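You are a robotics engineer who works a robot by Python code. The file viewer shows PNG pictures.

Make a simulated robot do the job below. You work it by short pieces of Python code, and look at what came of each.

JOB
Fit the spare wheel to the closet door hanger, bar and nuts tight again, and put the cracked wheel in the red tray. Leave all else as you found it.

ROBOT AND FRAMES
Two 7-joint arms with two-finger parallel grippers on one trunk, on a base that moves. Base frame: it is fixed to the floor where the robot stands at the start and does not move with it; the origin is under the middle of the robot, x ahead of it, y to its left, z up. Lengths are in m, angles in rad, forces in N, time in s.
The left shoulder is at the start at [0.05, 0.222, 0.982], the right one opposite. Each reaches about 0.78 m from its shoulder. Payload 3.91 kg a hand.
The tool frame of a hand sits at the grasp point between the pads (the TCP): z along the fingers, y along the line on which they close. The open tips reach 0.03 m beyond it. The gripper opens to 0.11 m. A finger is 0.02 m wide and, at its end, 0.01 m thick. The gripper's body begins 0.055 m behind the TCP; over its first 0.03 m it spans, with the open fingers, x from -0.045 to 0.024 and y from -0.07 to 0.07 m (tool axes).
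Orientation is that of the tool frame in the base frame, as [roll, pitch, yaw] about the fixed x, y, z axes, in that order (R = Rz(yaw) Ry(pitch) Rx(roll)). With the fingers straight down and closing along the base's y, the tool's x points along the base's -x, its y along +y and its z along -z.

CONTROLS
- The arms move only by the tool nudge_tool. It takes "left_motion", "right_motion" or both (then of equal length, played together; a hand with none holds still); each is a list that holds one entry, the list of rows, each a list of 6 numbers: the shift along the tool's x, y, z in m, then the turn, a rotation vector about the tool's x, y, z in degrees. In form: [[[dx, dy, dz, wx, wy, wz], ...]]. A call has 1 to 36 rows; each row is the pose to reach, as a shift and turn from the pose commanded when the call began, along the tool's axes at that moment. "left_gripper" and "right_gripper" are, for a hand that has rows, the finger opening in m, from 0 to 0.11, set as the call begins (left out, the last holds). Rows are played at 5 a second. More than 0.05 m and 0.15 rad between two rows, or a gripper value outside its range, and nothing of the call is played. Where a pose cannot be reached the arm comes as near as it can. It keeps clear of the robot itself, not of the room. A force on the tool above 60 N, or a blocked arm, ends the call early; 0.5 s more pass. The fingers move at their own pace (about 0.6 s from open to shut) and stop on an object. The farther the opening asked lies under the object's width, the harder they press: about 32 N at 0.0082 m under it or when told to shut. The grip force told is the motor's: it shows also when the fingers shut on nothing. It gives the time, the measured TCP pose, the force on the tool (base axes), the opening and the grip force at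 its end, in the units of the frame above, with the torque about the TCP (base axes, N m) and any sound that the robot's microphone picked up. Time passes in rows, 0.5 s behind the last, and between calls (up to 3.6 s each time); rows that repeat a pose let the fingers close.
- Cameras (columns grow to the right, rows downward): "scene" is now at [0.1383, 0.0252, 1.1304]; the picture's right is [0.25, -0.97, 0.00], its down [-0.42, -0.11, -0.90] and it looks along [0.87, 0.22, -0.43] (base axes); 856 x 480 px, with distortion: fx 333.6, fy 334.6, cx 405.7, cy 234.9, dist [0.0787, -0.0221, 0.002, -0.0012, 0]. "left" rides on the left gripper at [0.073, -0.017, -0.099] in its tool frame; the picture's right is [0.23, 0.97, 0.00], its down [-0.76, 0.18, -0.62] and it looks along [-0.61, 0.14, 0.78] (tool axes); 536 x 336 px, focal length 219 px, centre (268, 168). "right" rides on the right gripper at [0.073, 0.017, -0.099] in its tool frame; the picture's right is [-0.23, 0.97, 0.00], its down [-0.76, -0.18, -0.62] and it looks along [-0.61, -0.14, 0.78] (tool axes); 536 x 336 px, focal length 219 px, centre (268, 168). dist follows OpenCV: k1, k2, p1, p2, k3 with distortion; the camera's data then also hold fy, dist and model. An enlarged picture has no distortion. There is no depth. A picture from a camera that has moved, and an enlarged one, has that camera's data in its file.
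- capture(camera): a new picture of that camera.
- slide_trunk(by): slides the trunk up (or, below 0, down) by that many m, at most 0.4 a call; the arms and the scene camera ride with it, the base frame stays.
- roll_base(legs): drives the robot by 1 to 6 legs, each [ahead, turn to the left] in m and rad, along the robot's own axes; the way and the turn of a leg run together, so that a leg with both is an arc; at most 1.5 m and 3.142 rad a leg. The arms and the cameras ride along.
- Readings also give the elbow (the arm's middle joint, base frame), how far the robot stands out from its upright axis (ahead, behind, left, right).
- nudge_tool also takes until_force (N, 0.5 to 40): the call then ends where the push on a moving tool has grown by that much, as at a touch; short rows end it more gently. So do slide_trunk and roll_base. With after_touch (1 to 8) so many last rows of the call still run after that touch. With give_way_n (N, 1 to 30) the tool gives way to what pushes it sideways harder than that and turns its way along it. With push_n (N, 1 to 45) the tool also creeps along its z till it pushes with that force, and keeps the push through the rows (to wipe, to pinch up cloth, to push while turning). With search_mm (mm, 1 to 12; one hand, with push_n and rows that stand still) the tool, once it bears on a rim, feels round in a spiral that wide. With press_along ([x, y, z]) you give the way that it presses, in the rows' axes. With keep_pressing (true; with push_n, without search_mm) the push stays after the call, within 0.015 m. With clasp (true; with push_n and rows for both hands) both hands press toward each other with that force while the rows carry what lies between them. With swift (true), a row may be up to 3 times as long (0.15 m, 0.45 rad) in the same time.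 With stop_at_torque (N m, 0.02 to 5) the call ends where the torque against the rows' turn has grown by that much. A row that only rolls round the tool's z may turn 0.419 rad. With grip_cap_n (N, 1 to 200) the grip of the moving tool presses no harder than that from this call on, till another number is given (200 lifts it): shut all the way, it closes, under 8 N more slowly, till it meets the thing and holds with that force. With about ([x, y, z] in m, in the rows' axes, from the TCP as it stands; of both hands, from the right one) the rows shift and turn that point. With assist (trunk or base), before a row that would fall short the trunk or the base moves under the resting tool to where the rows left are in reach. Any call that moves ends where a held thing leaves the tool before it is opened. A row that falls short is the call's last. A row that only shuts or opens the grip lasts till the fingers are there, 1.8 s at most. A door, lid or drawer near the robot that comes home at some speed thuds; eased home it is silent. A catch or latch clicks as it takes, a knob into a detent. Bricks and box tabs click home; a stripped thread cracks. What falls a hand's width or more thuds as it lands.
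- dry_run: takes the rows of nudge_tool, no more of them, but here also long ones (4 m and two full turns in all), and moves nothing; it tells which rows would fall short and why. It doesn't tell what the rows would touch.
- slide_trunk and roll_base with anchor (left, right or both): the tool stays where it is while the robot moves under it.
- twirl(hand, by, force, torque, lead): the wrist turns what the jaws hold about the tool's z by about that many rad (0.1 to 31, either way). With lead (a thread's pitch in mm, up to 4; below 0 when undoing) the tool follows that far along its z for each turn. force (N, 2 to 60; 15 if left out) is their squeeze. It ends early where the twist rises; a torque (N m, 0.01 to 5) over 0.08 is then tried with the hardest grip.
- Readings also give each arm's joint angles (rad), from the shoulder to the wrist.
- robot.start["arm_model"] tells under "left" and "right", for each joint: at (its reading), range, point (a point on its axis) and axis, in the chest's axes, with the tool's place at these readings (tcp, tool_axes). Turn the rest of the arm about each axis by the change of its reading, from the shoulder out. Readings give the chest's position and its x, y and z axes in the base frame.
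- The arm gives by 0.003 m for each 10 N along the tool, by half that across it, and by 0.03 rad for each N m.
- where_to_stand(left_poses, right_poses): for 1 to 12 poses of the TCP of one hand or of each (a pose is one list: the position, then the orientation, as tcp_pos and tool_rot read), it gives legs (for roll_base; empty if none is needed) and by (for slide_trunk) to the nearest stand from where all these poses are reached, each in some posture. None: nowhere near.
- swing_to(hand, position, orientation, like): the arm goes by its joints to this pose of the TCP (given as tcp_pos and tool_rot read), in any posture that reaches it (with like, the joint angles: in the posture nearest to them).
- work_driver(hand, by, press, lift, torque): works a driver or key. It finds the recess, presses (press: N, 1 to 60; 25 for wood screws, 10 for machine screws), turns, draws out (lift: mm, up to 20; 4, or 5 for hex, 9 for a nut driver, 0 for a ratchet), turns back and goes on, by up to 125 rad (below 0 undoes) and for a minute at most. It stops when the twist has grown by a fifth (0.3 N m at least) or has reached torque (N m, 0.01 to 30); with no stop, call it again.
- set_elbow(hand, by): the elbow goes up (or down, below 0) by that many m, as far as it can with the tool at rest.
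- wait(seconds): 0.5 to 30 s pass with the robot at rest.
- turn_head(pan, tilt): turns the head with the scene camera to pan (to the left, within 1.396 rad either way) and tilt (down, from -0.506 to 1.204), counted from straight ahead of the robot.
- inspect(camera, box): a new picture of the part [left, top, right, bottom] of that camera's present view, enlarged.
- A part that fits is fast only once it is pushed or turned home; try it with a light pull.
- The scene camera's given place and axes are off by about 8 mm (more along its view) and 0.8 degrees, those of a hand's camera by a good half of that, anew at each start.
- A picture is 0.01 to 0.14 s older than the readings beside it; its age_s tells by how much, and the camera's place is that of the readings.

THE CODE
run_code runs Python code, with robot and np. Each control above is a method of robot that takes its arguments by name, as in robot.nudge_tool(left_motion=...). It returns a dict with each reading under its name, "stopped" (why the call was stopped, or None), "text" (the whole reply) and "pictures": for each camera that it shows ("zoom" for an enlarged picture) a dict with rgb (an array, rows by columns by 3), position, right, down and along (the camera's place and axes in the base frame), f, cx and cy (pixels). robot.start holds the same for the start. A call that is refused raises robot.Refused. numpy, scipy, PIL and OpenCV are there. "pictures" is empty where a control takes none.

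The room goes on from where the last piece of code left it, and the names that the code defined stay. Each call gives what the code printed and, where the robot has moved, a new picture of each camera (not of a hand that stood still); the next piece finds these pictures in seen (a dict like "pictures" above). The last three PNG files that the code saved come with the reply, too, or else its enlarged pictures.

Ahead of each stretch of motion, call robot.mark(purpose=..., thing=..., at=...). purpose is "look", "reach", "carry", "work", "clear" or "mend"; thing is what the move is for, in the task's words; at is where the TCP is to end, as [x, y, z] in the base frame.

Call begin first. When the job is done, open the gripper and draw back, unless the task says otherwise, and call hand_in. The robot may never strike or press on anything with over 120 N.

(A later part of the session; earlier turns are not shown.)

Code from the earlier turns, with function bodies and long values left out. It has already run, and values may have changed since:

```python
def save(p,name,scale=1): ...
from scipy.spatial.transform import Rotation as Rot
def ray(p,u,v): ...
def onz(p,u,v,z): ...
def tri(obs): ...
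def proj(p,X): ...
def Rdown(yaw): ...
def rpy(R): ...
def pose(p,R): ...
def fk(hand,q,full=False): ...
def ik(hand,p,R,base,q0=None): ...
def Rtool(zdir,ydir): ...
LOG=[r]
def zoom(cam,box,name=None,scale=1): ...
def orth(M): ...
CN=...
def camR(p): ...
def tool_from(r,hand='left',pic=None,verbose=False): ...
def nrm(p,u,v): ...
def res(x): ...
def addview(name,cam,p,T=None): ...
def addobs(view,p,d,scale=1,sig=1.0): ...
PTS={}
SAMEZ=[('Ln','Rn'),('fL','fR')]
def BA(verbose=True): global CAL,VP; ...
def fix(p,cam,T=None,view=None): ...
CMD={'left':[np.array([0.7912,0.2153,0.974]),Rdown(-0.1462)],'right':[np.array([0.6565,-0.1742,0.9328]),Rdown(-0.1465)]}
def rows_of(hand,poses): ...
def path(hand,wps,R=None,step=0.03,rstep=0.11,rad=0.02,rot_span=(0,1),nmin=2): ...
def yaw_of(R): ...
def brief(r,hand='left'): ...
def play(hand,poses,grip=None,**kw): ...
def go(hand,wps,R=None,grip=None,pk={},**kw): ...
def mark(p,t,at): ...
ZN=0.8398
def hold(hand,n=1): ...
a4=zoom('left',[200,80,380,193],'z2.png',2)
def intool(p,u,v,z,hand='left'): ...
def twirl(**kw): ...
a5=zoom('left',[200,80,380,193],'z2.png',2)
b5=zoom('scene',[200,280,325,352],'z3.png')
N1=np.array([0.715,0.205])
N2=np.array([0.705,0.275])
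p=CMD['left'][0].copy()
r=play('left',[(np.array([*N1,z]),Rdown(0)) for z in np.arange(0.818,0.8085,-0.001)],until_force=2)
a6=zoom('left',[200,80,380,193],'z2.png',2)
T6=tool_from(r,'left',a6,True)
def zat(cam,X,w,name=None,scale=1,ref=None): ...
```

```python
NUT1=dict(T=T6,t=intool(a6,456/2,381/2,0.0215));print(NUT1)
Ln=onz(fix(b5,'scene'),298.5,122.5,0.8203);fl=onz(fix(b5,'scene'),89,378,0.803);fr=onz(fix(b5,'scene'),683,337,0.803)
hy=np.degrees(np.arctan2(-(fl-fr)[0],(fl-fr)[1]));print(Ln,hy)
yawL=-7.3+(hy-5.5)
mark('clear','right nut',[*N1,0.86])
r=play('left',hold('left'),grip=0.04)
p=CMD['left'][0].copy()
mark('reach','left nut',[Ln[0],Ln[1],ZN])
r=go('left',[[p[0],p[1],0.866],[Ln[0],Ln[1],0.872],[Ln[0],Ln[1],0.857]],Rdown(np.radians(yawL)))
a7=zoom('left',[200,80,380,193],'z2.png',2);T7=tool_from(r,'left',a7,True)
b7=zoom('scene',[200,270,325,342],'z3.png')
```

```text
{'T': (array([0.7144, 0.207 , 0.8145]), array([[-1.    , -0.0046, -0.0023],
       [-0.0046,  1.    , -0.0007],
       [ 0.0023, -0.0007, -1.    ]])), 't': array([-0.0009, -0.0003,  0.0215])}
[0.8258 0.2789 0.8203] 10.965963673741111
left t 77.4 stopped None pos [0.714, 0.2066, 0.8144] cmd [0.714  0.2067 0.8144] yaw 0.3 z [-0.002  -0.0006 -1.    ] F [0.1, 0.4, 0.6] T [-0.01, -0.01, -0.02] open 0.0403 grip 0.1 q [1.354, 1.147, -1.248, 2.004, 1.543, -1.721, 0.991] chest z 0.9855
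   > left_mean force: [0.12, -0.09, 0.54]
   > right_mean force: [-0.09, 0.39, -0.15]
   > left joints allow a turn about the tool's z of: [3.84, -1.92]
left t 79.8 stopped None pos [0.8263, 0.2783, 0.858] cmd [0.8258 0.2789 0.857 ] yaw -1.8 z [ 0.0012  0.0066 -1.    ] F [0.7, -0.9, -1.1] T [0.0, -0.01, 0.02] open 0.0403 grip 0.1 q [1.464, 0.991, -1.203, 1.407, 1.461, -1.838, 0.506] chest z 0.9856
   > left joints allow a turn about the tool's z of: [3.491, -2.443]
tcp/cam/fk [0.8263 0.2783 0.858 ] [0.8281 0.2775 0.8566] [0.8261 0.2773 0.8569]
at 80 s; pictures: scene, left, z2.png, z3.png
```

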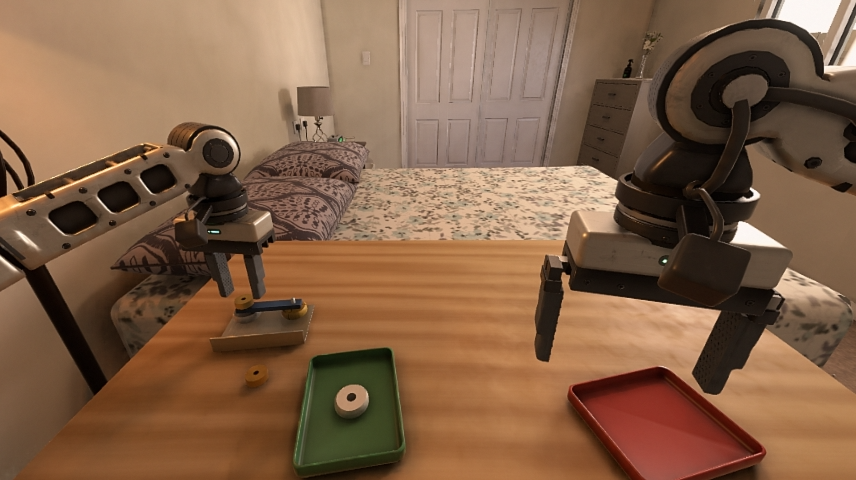

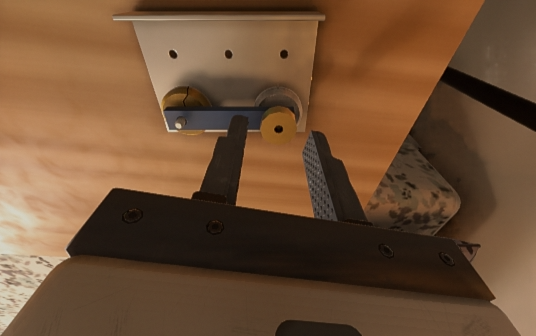

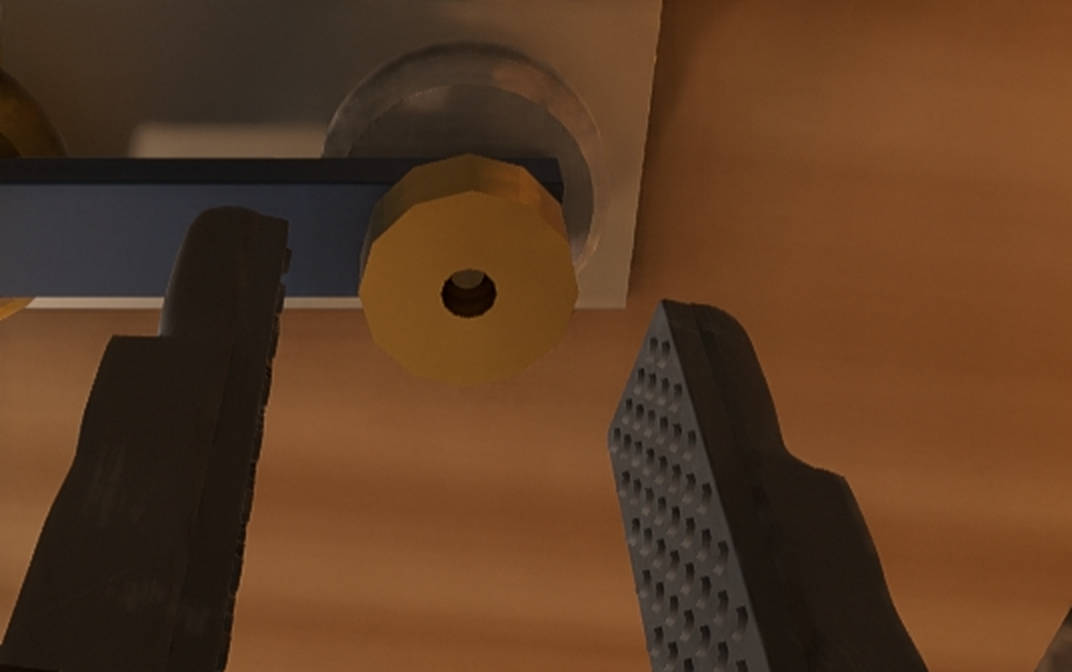

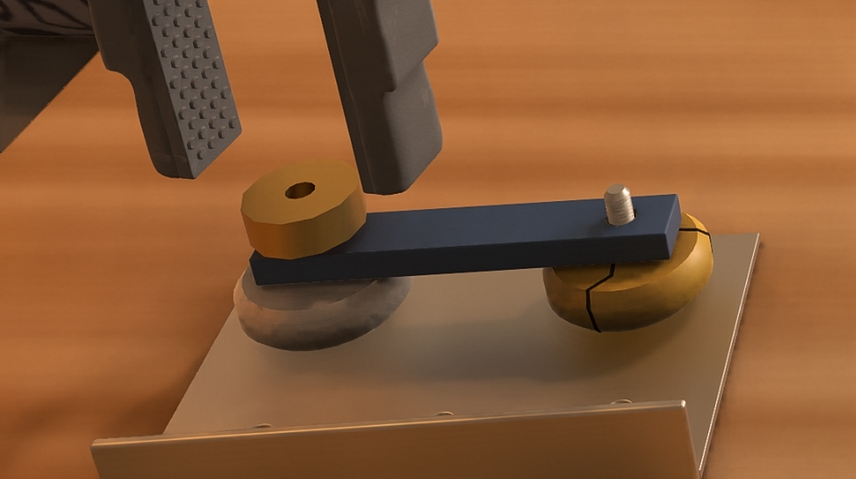

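```python
sR=zoom('left',[140,85,230,141],'z1.png',2)
t=intool(a7,469/2,293/2,T7[0][2]-0.8203);print(t)
CMD['left']=[T7[0].copy(),T7[1].copy()];Ln=T7[0]+T7[1]@t;print(Ln)
r=go('left',[[Ln[0],Ln[1],0.8393]],Rdown(np.radians(yawL)))
a8=zoom('left',[200,80,380,193],'z2.png',2);T8=tool_from(r,'left',a8,True)
b8=zoom('scene',[200,270,325,342],'z3.png')
```

```text
[0.0018 0.0011 0.037 ]
[0.8255 0.2792 0.8203]
left t 80.6 stopped None pos [0.8253, 0.2784, 0.8395] cmd [0.8255 0.2792 0.8393] yaw -2.2 z [-0.0001 -0.0026 -1.    ] F [-0.5, 1.1, 0.0] T [-0.02, -0.04, -0.01] open 0.0403 grip 0.0 q [1.424, 1.012, -1.204, 1.428, 1.459, -1.796, 0.497] chest z 0.9856
   > left joints allow a turn about the tool's z of: [3.491, -2.443]
tcp/cam/fk [0.8253 0.2784 0.8395] [0.8245 0.2804 0.8399] [0.8239 0.2797 0.84  ]
at 81 s; pictures: scene, left, z1.png, z2.png, z3.png
```

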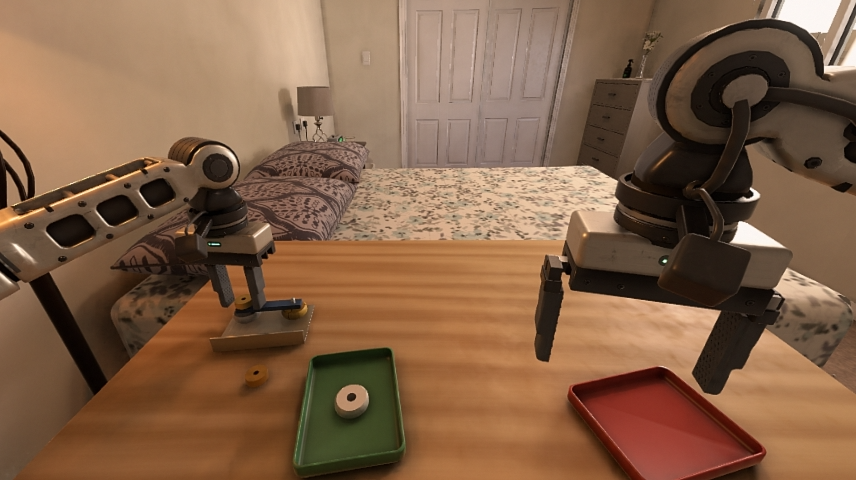

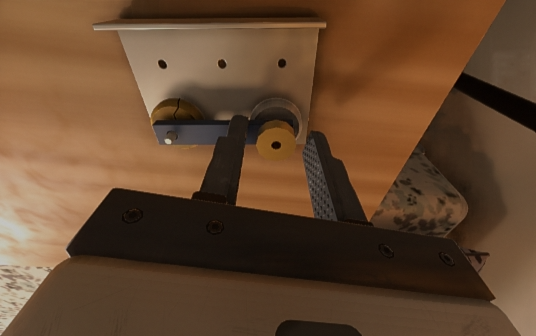

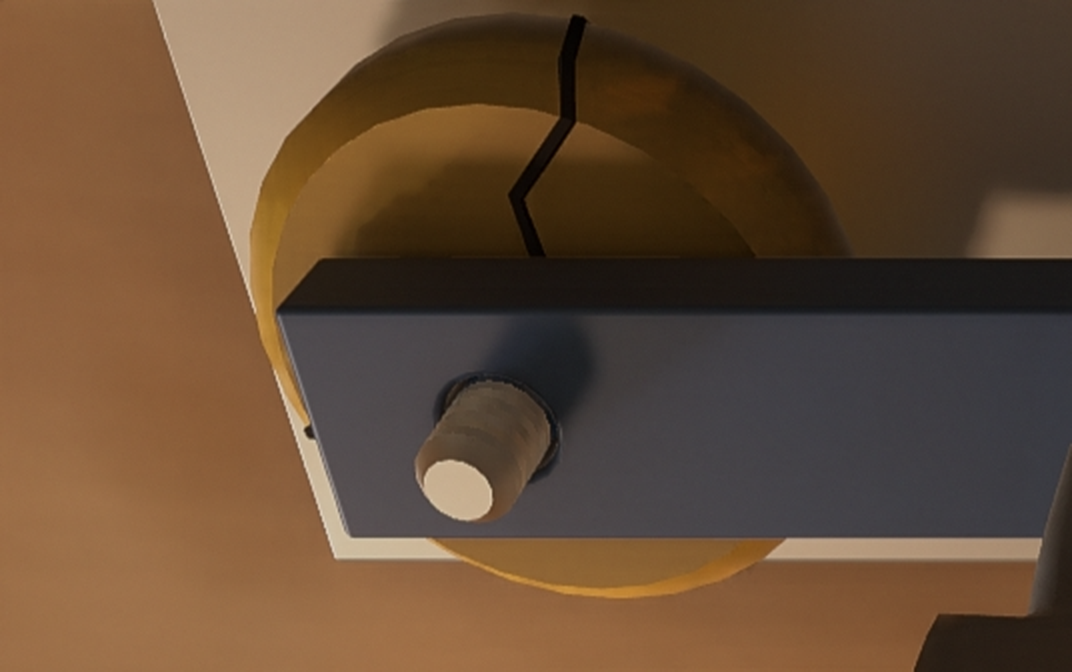

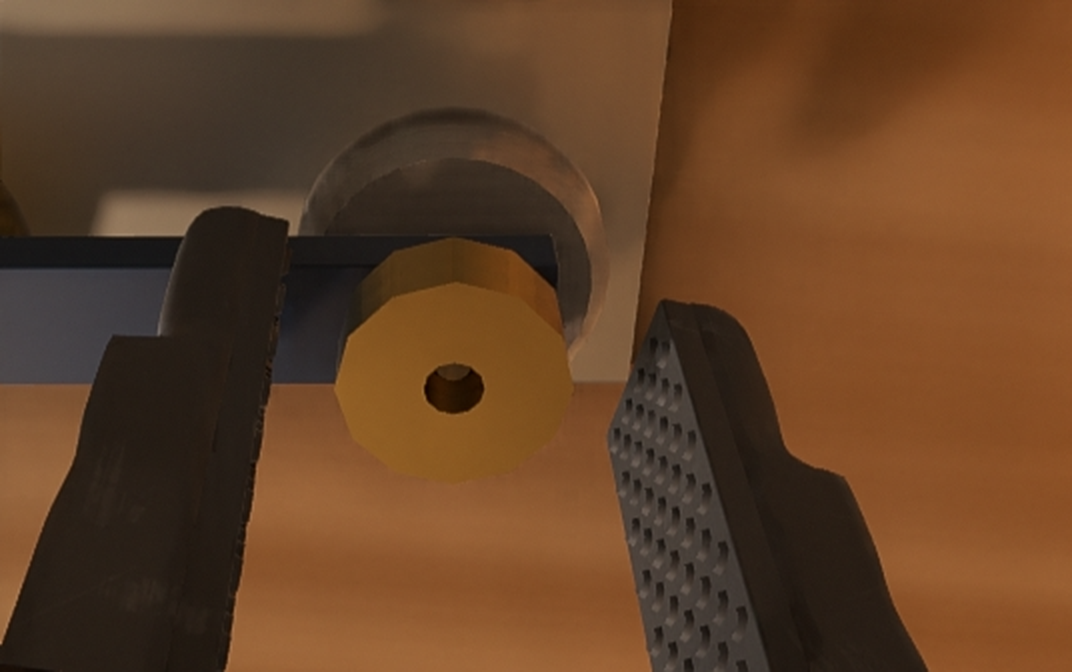

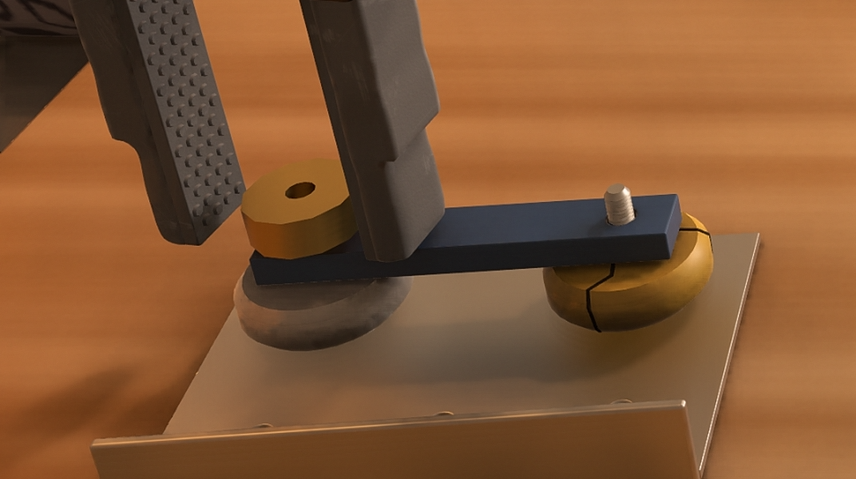

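```python
print(intool(a8,454/2,388/2,0.0195))
mark('work','left nut',CMD['left'][0])
r=play('left',hold('left',1),grip=0.0)
p=CMD['left'][0].copy()
r=play('left',[(p-[0,0,dz],Rdown(np.radians(yawL+a))) for a,dz in ((0,0.001),(3,0.0012),(6,0.0012),(10,0.0012),(14,0.0008))])
a9=zoom('left',[200,80,380,193],'z2.png',2)
b9=zoom('scene',[200,270,325,342],'z3.png')
```

```text
[-0.0005 -0.0006  0.0195]
left t 81.1 stopped None pos [0.8253, 0.2784, 0.8395] cmd [0.8255 0.2792 0.8393] yaw -2.2 z [ 0.0019 -0.0027 -1.    ] F [-1.1, 0.3, 0.1] T [-0.01, 0.04, -0.01] open 0.0247 grip 31.6 q [1.422, 1.012, -1.203, 1.428, 1.459, -1.796, 0.497] chest z 0.9856
   > left_mean force: [-0.12, -0.08, -0.02]
   > right_mean force: [-0.03, 0.03, -0.03]
   > left joints allow a turn about the tool's z of: [3.491, -2.443]
left t 82.5 stopped None pos [0.8234, 0.2787, 0.8395] cmd [0.8255 0.2792 0.8385] yaw 11.9 z [ 0.0009 -0.0045 -1.    ] F [-0.6, 2.3, 3.4] T [-0.01, 0.02, -0.01] open 0.0247 grip 31.9 q [1.442, 1.011, -1.23, 1.426, 1.47, -1.787, 0.745] chest z 0.9854
   > left joints allow a turn about the tool's z of: [3.665, -2.269]
at 83 s; pictures: scene, left, z2.png, z3.png
```

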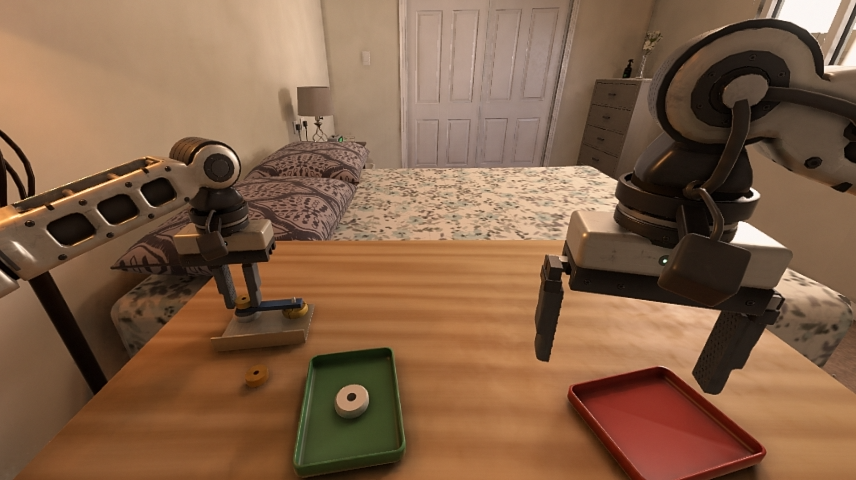

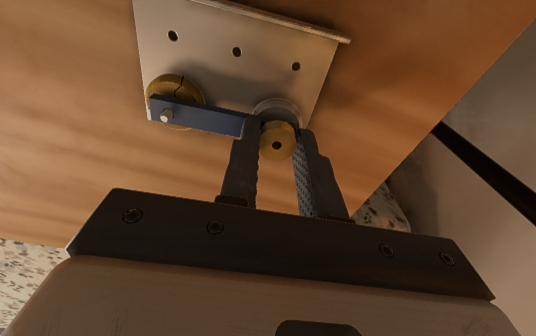

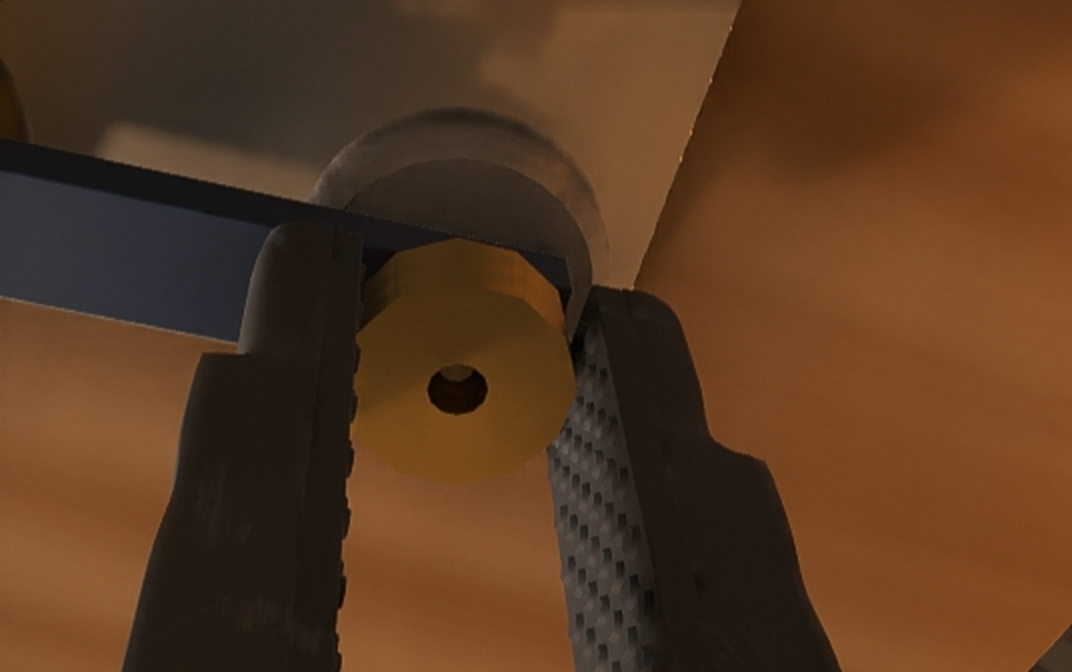

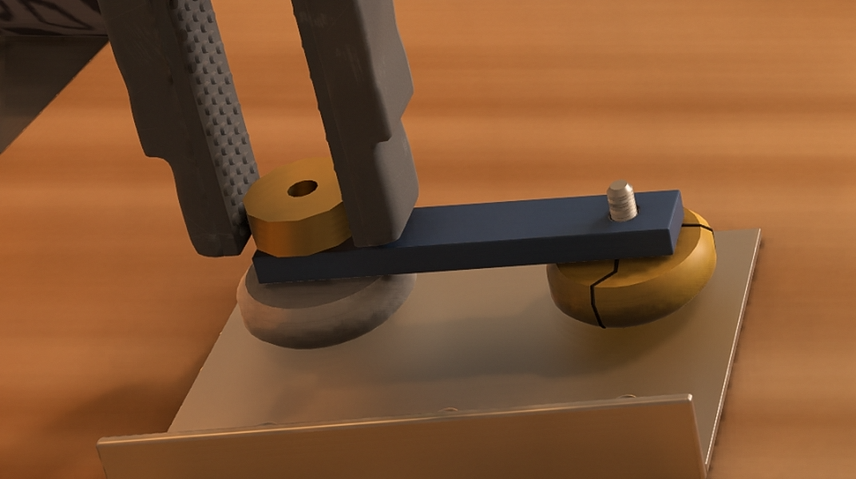

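```python
r=twirl(by=-31,lead=-1.0,force=15)
a10=zoom('left',[200,80,380,193],'z2.png',2);T10=tool_from(r,'left',a10)
b10=zoom('scene',[200,280,335,356],'z3.png')
```

```text
tcp/cam/fk [0.8234 0.2772 0.8495] [0.8241 0.2782 0.8502] [0.8225 0.2782 0.8497]
left t 144.8 stopped it has come off its thread and is still held pos [0.8234, 0.2772, 0.8495] cmd [0.8238 0.2777 0.8499] yaw 123.0 z [ 0.0044  0.0017 -1.    ] F [-0.2, 0.3, -0.6] T [-0.04, 0.01, 0.01] open 0.0248 grip 12.5 q [1.204, 0.925, -0.813, 1.438, 1.265, -1.979, 2.656] chest z 0.9851
   > fingers rolled: -27.053
   > strokes: 10
   > stopped: it has come off its thread and is still held
at 145 s; pictures: scene, left, z2.png, z3.png
```

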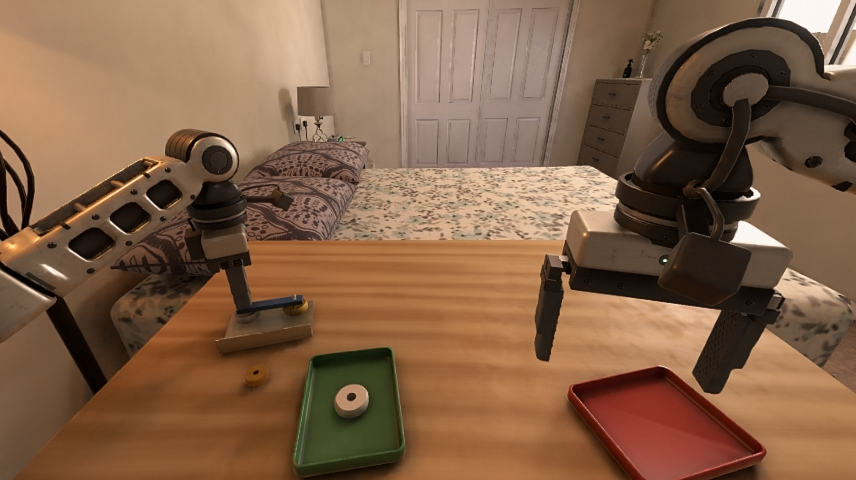

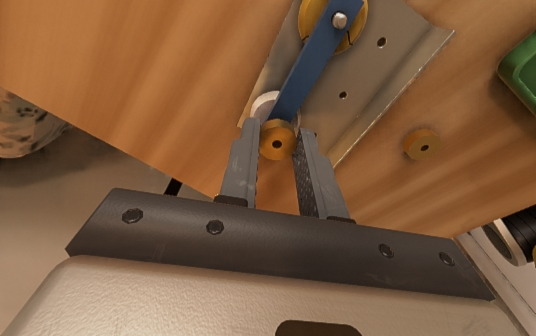

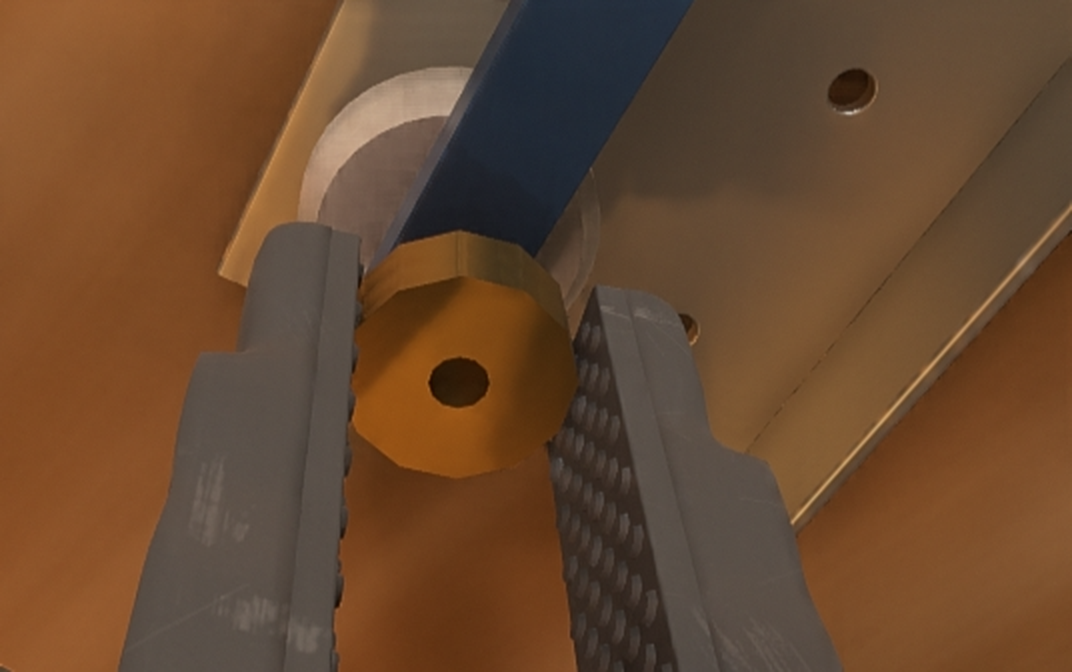

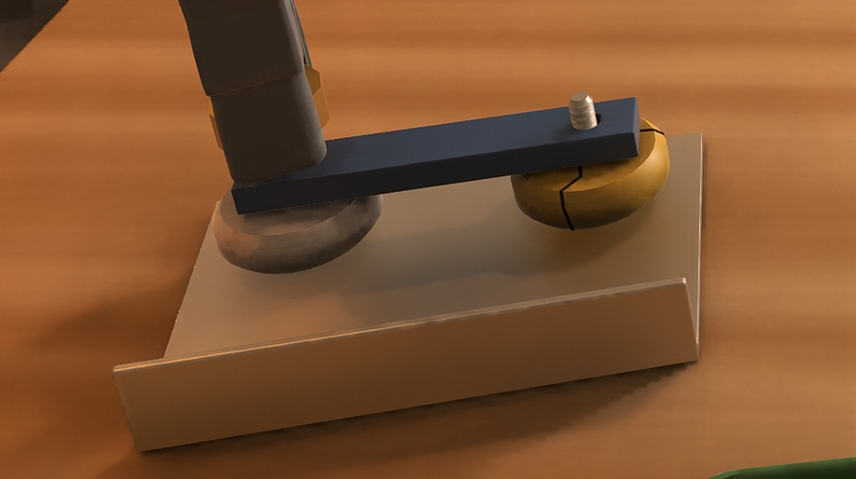

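```python
e10=zoom('left',[290,0,470,113],'z1.png',2);g10=zoom('left',[380,118,470,174],'z2.png',2)
p=CMD['left'][0].copy()
mark('carry','left nut',[*N2,0.814])
r=go('left',[[p[0],p[1],0.875],[*N2,0.865],[*N2,0.818]],Rdown(0),pk=dict(rstep=0.14,rot_span=(0.05,0.95),rad=0.025))
r=play('left',[(np.array([*N2,z]),Rdown(0)) for z in np.arange(0.817,0.8085,-0.001)],until_force=2)
a11=zoom('left',[200,80,380,193],'z3.png',2);T11=tool_from(r,'left',a11,True)
```

```text
left t 150.1 stopped None pos [0.7045, 0.2751, 0.8192] cmd [0.705 0.275 0.818] yaw 0.2 z [ 0.     -0.0004 -1.    ] F [-0.3, 1.0, -0.8] T [-0.04, -0.02, -0.01] open 0.0242 grip 30.8 q [1.239, 1.346, -1.121, 2.0, 1.559, -1.717, 0.789] chest z 0.9857
   > left joints allow a turn about the tool's z of: [3.665, -2.094]
left t 152.1 stopped stopped in row 7 (left hand): the force on the tool changed by as much as was asked; the commanded pose now lies on the row's line, as far along as the tool got pos [0.7047, 0.2756, 0.8131] cmd [0.7047 0.2756 0.8131] yaw 0.2 z [ 0.     -0.0004 -1.    ] F [-0.6, -0.5, -0.8] T [-0.02, -0.01, -0.02] open 0.0242 grip 30.7 q [1.225, 1.346, -1.126, 2.002, 1.548, -1.702, 0.787] chest z 0.9857
   > left joints allow a turn about the tool's z of: [3.665, -2.094]
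   > stopped in row 7 (left hand): the force on the tool changed by as much as was asked; the commanded pose now lies on the row's line, as far along as the tool got
tcp/cam/fk [0.7047 0.2756 0.8131] [0.7052 0.2755 0.8123] [0.7038 0.2761 0.8118]
at 152 s; pictures: scene, left, z1.png, z2.png, z3.png
```

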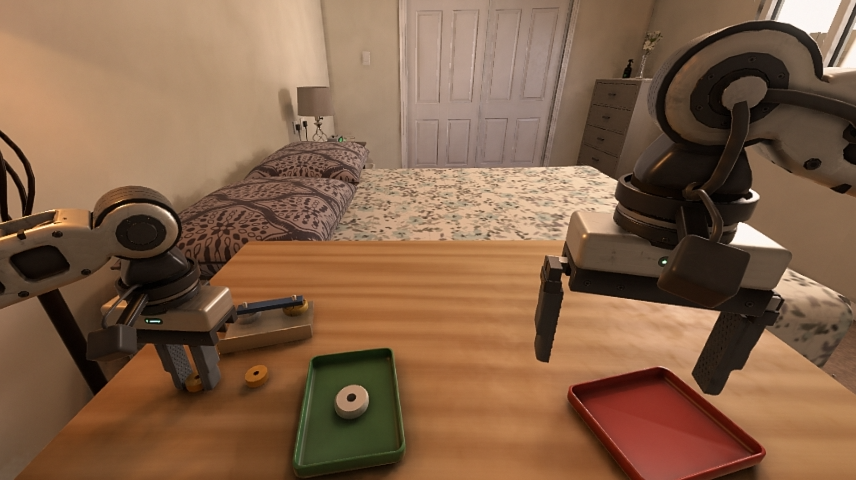

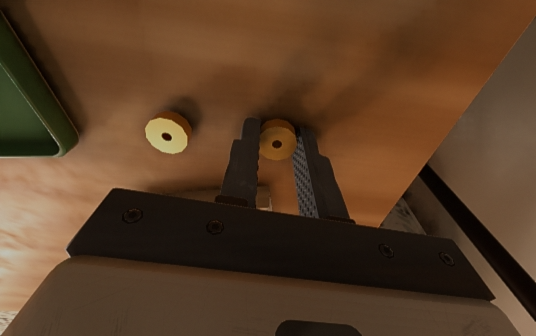

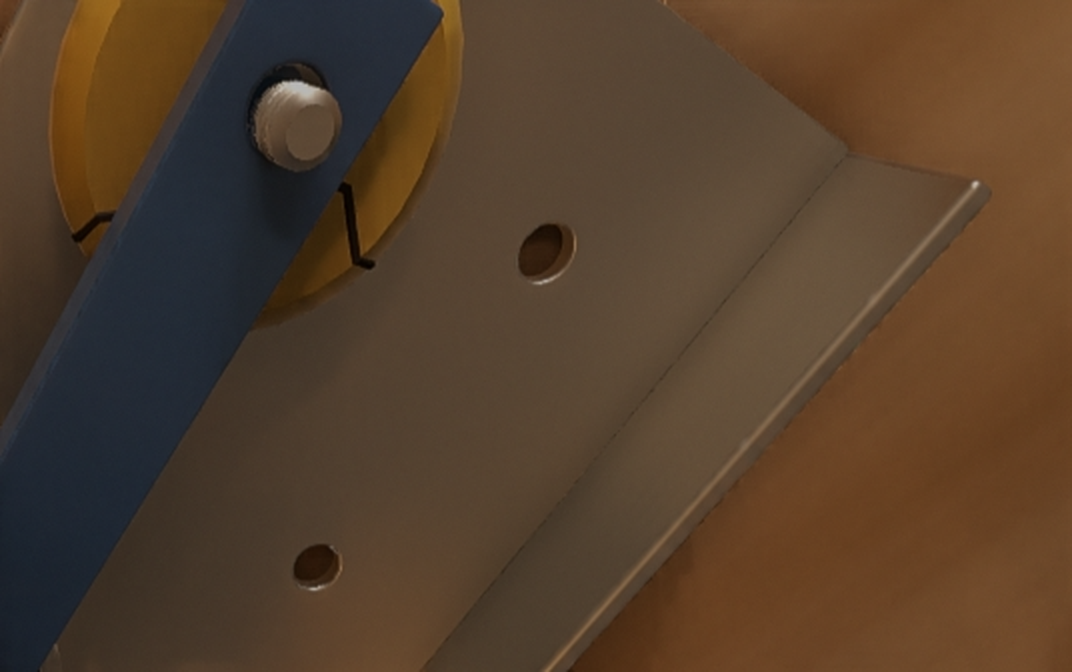

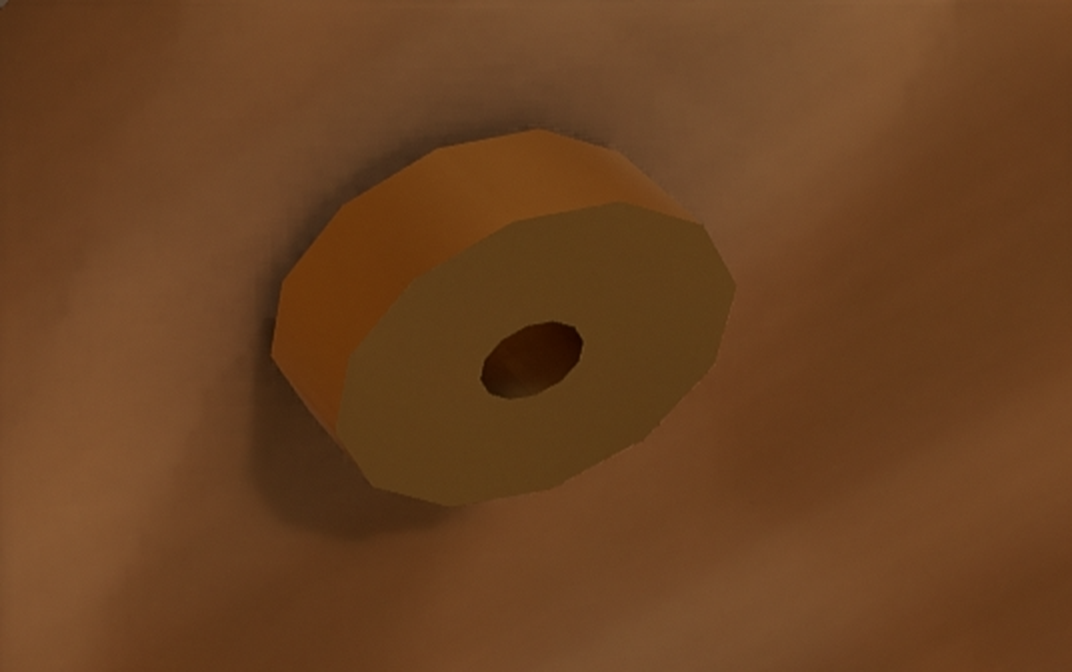

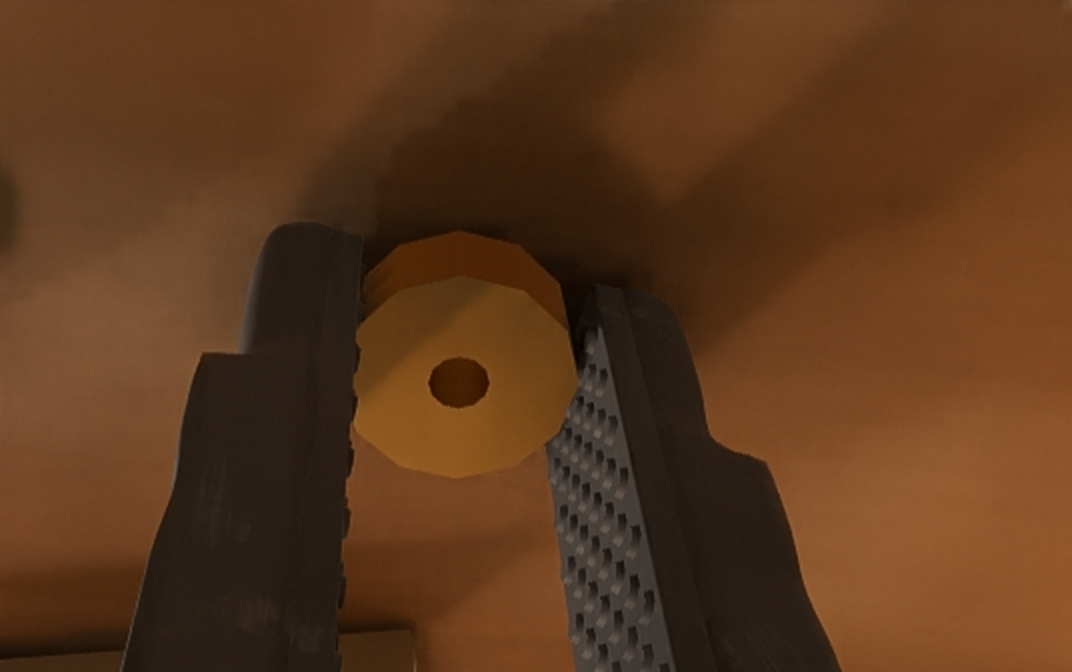

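```python
b11=zoom('scene',[215,283,325,345],'z1.png')
g11=zoom('left',[125,105,215,161],'z2.png',2)
c11=zoom('scene',[170,345,280,407],'z3.png')
```

```text
at 152 s; pictures: z1.png, z2.png, z3.png
```

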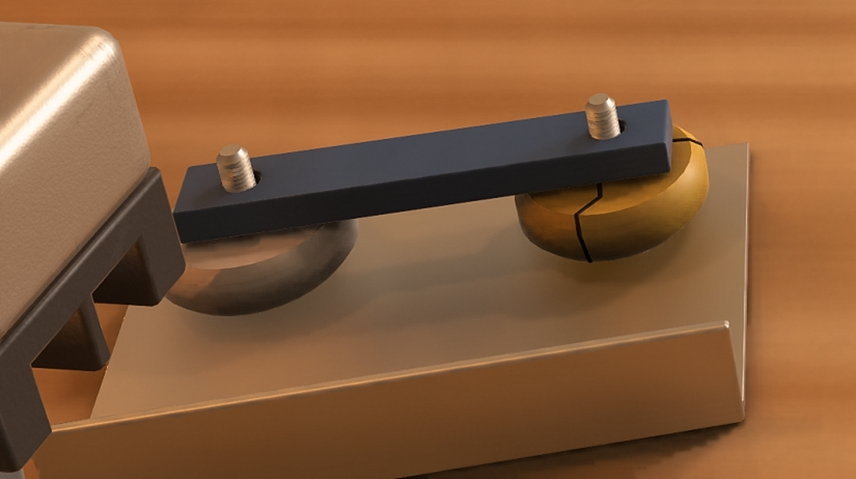

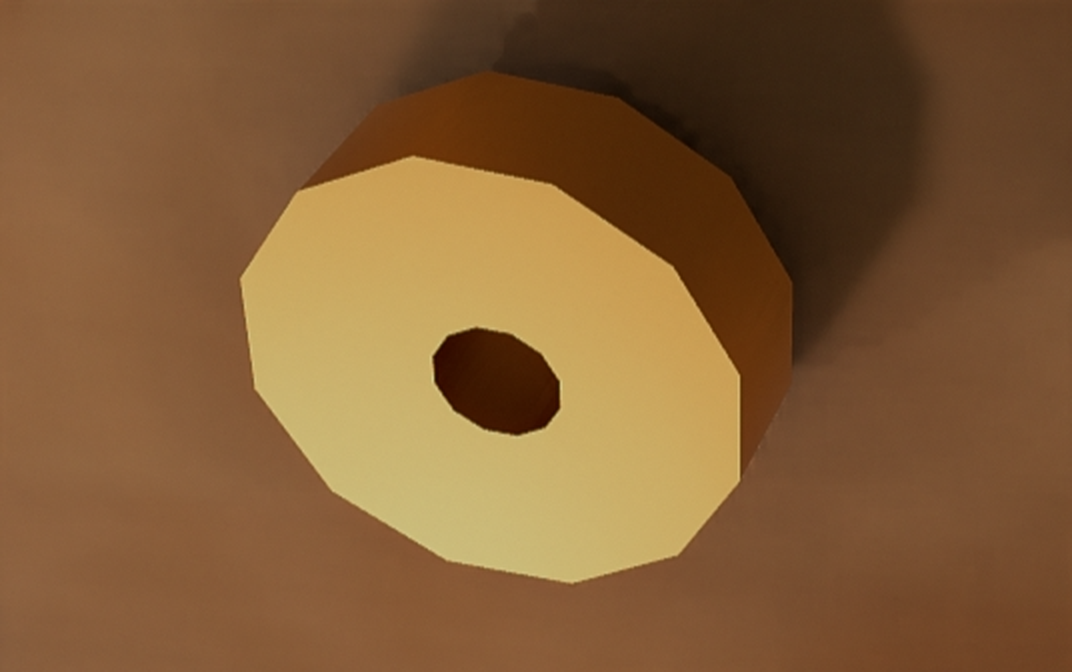

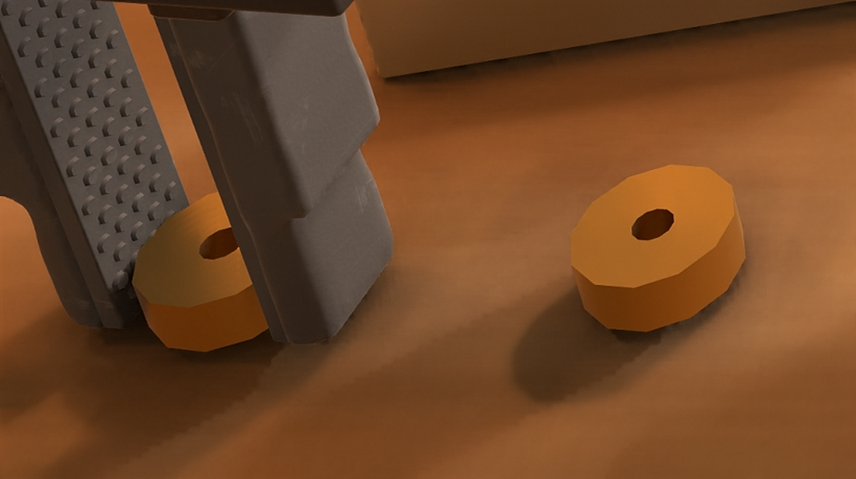

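```python
addview('l6','left',a6,T6);addview('l10','left',a10,T10);addview('l11','left',a11,T11);addview('s11','scene',b11);addview('s10','scene',b10)
addobs('l6',a6,dict(n1=(456,381)),2,0.7)
addobs('l10',g10,dict(n1=(532,360)),2,1);addobs('l10',e10,dict(sR=(310,133),fR2=(990,190),bRt2=(443,13)),2,1)
addobs('l11',g11,dict(n1=(496.5,381)),2,1);addobs('l11',a11,dict(n2=(459,383)),2,0.7)
addobs('s11',c11,dict(n1=(652.5,224),n2=(222,243)),1,1.5)
addobs('s11',b11,dict(sR=(599,99),fR2=(728,323),bRt2=(667,142)),1,1.5)
addobs('s10',b10,dict(sR=(580,97),fR2=(685,280),bRt2=(633,132)),1,1.5)
SAMEZ+=[('n1','n2'),('bRt','bRt2'),('fR','fR2')]
tp=BA()
B=fix(b11,'scene',view='s11');ZS=PTS['sR'][2]
sL=onz(B,231,150,ZS);sR_=PTS['sR'];print(sL,sR_,np.linalg.norm(sL-sR_))
cs=[onz(B,u,v,PTS['bRt2'][2]) for u,v in ((174,212),(188,167),(668,100),(667,142))];print(np.array(cs));bc=np.mean(cs,0);print(bc,(sL+sR_)/2)
d=cs[0]+cs[1]-cs[2]-cs[3];print(np.degrees(np.arctan2(-d[0],d[1])));d=sL-sR_;hy=np.degrees(np.arctan2(-d[0],d[1]));print(hy)
```

```text
cal {'left': array([-0.0051, -0.0016, -0.0016, -0.0088, -0.0071,  0.0028]), 'scene': array([ 0.0023,  0.0012, -0.0018, -0.0054, -0.004 ,  0.0126])} [-0.0003  0.    ] cost 14.75154902817983 maxres 1.4640339048677131 128
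sd [0.0004 0.0005 0.0005 0.0029 0.0023 0.0015 0.0015 0.0018 0.001  0.0029
 0.0023 0.0023]
Ln [0.8332 0.28   0.8202] [0.0005 0.0004 0.0005]
Rn [0.84   0.2085 0.8202] [0.0005 0.0003 0.0005]
bRb [0.8337 0.196  0.7992] [0.0006 0.0004 0.0008]
bRt [0.834  0.1962 0.8067] [0.0005 0.0004 0.0005]
bRt2 [0.8451 0.1963 0.8066] [0.0004 0.0003 0.0005]
ck [0.8294 0.2084 0.7981] [0.0005 0.0004 0.0006]
fL [0.767  0.2992 0.8029] [0.0005 0.0004 0.0005]
fR [0.7786 0.1767 0.8029] [0.0005 0.0004 0.0004]
fR2 [0.7955 0.165  0.803 ] [0.0004 0.0003 0.0004]
n1 [0.7156 0.2062 0.7923] [0.0003 0.0003 0.0004]
n2 [0.7054 0.2755 0.7923] [0.0004 0.0004 0.0005]
pR [0.8659 0.185  0.7823] [0.0007 0.0004 0.0007]
sR [0.8477 0.2105 0.8147] [0.0004 0.0003 0.0005]
sp [0.6888 0.0767 0.7942] [0.0011 0.0006 0.0011]
[0.8243 0.2787 0.8147] [0.8477 0.2105 0.8147] 0.0720828251857999
[[0.8139 0.2869 0.8066]
 [0.8282 0.2921 0.8066]
 [0.8593 0.2014 0.8066]
 [0.845  0.196  0.8066]]
[0.8366 0.2441 0.8066] [0.836  0.2446 0.8147]
18.89283609970227
18.881445827796465
at 152 s; pictures: none, as the robot has not moved
```

```python
mark('clear','left nut',[*N2,0.86])
r=play('left',hold('left'),grip=0.036)
CMD['left']=[tp['l11'][0].copy(),tp['l11'][1].copy()]
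p=CMD['left'][0].copy();RB=Rdown(np.radians(hy-90))
mark('reach','bar',[bc[0],bc[1],0.8303])
r=go('left',[[p[0],p[1],0.866],[bc[0],bc[1],0.870],[bc[0],bc[1],0.846]],RB,pk=dict(rstep=0.14,rot_span=(0.1,0.92)))
a12=zoom('left',[180,60,400,198],'z2.png',2);T12=tool_from(r,'left',a12,True)
b12=zoom('scene',[215,273,325,335],'z3.png')
```

```text
left t 152.6 stopped None pos [0.7047, 0.2755, 0.8131] cmd [0.7047 0.2756 0.8131] yaw 0.2 z [ 0.     -0.0004 -1.    ] F [0.5, -0.4, 0.8] T [-0.02, -0.02, 0.05] open 0.0357 grip 0.0 q [1.225, 1.346, -1.126, 2.002, 1.548, -1.702, 0.787] chest z 0.9857
   > left_mean force: [0.21, -0.01, 0.31]
   > right_mean force: [0.24, -0.05, -0.16]
   > left joints allow a turn about the tool's z of: [3.665, -2.094]
left t 156.4 stopped None pos [0.8367, 0.2433, 0.8459] cmd [0.8366 0.2441 0.846 ] yaw -71.1 z [-0.0015 -0.0005 -1.    ] F [-0.3, 1.3, 0.0] T [0.03, 0.04, -0.02] open 0.0357 grip 0.0 q [1.431, 0.908, -1.196, 1.388, 1.435, -1.815, -0.649] chest z 0.9896
   > left joints allow a turn about the tool's z of: [2.269, -3.665]
tcp/cam/fk [0.8367 0.2433 0.8459] [0.8366 0.2442 0.8462] [0.8358 0.2431 0.8459]
at 156 s; pictures: scene, left, z2.png, z3.png
```

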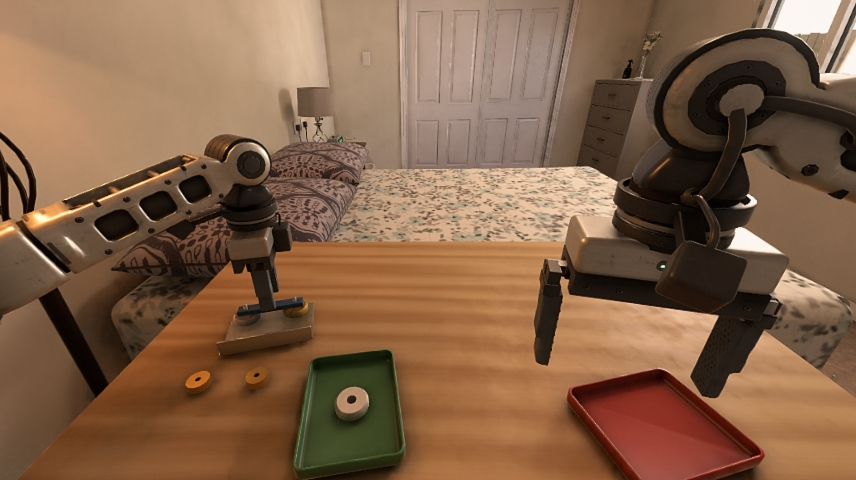

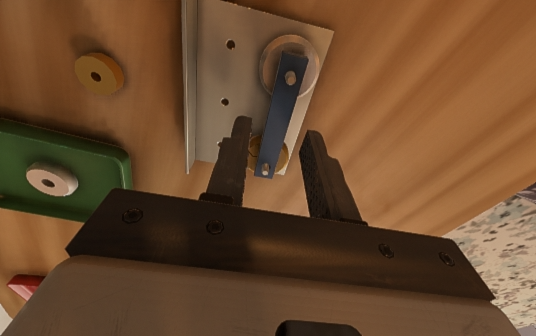

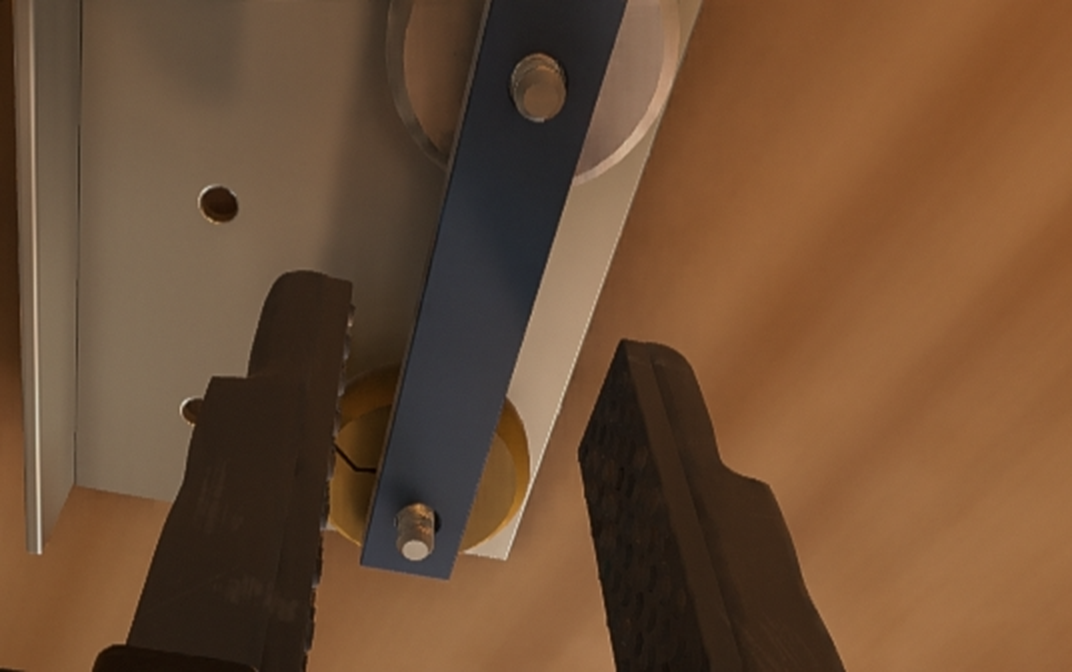

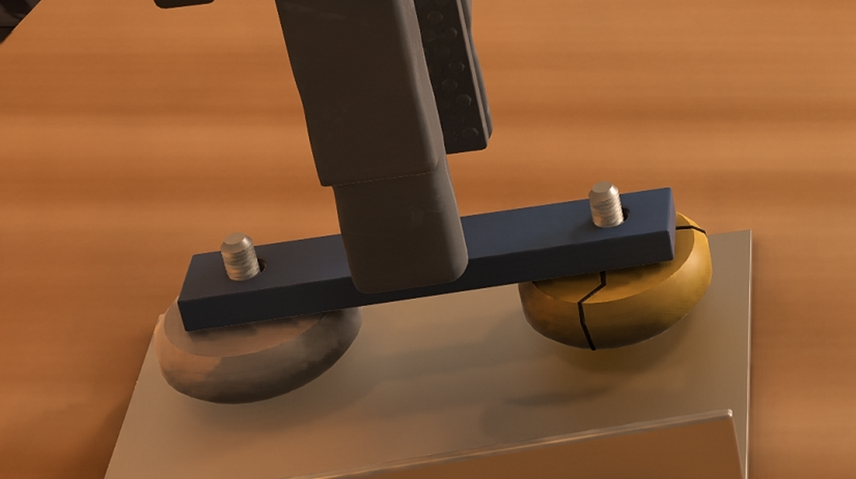

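```python
addview('l12','left',a12,T12);addview('s12','scene',b12)
addobs('l12',a12,dict(sR=(416,548),sL=(541,99),bRt2=(360,565),bRf2=(450,580),pR2=(506,559)),2,0.7)
addobs('l12',seen['left'],dict(n1=(96,77),sp=(47.7,183.7)),1,0.7)
addobs('s12',b12,dict(sR=(602,188),sL=(235,239),bRt2=(671,231),bRf2=(671,187),pR2=(751,230)),1,1.5)
addobs('s11',b11,dict(sL=(231,150),bRf2=(668,100),pR2=(749,143)),1,1.5)
SAMEZ+=[('sL','sR'),('pR','pR2'),('bRt2','bRf2')]
tp=BA(False);print({k:PTS[k] for k in('sL','sR','bRt2','bRf2','sp','n1','n2')})
Tp,TR=tp['l12'];print(Tp)
for k in ('sL','sR','bRt2','bRf2'):print(k,TR.T@(PTS[k]-Tp))
zb=Tp[2]-0.8067
for uv in ((487,0),(627,0)):print(intool(a12,uv[0]/2,uv[1]/2,zb))
```

```text
{'sL': array([0.824 , 0.2785, 0.8146]), 'sR': array([0.8475, 0.2105, 0.8146]), 'bRt2': array([0.8449, 0.1962, 0.8064]), 'bRf2': array([0.8597, 0.2016, 0.8064]), 'sp': array([0.688 , 0.0764, 0.7951]), 'n1': array([0.7156, 0.2063, 0.7923]), 'n2': array([0.7053, 0.2756, 0.7923])}
[0.8368 0.2437 0.8462]
sL [ 0.0372 -0.0009  0.0316]
sR [-0.0348 -0.0005  0.0317]
bRt2 [-0.0475 -0.0076  0.0399]
bRf2 [-0.0472  0.0082  0.0398]
[ 0.0446 -0.0092  0.0395]
[0.0483 0.0071 0.0395]
at 156 s; pictures: none, as the robot has not moved
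```

```python
CMD['left']=[Tp.copy(),TR.copy()];g=Tp+TR@[0.0006,-0.0005,0.039];hy=19.3;RB=Rdown(np.radians(hy-90))
r=go('left',[[g[0],g[1],0.8303]],RB)
r=play('left',hold('left'),grip=0.0)
a13=zoom('left',[170,45,410,195],'z2.png',2);T13=tool_from(r,'left',a13,True)
b13=zoom('scene',[215,283,325,345],'z3.png')
```

```text
left t 157.2 stopped None pos [0.8356, 0.2442, 0.8308] cmd [0.8361 0.244  0.8303] yaw -70.7 z [ 0.0009 -0.0007 -1.    ] F [-0.5, -0.4, 0.6] T [0.01, 0.0, -0.02] open 0.0357 grip 0.0 q [1.398, 0.916, -1.199, 1.4, 1.426, -1.782, -0.639] chest z 0.9896
   > left joints allow a turn about the tool's z of: [2.269, -3.665]
left t 157.8 stopped None pos [0.8357, 0.2444, 0.8306] cmd [0.8361 0.244  0.8303] yaw -70.7 z [ 0.0009 -0.0007 -1.    ] F [0.3, 0.1, -0.1] T [0.0, 0.02, 0.0] open 0.0151 grip 32.6 q [1.398, 0.916, -1.199, 1.4, 1.424, -1.782, -0.639] chest z 0.9896
   > left_mean force: [0.24, -0.29, 0.3]
   > right_mean force: [0.06, -0.27, 0.04]
   > left joints allow a turn about the tool's z of: [2.269, -3.665]
tcp/cam/fk [0.8357 0.2444 0.8306] [0.8372 0.2443 0.8295] [0.8354 0.2435 0.8306]
at 158 s; pictures: scene, left, z2.png, z3.png
```

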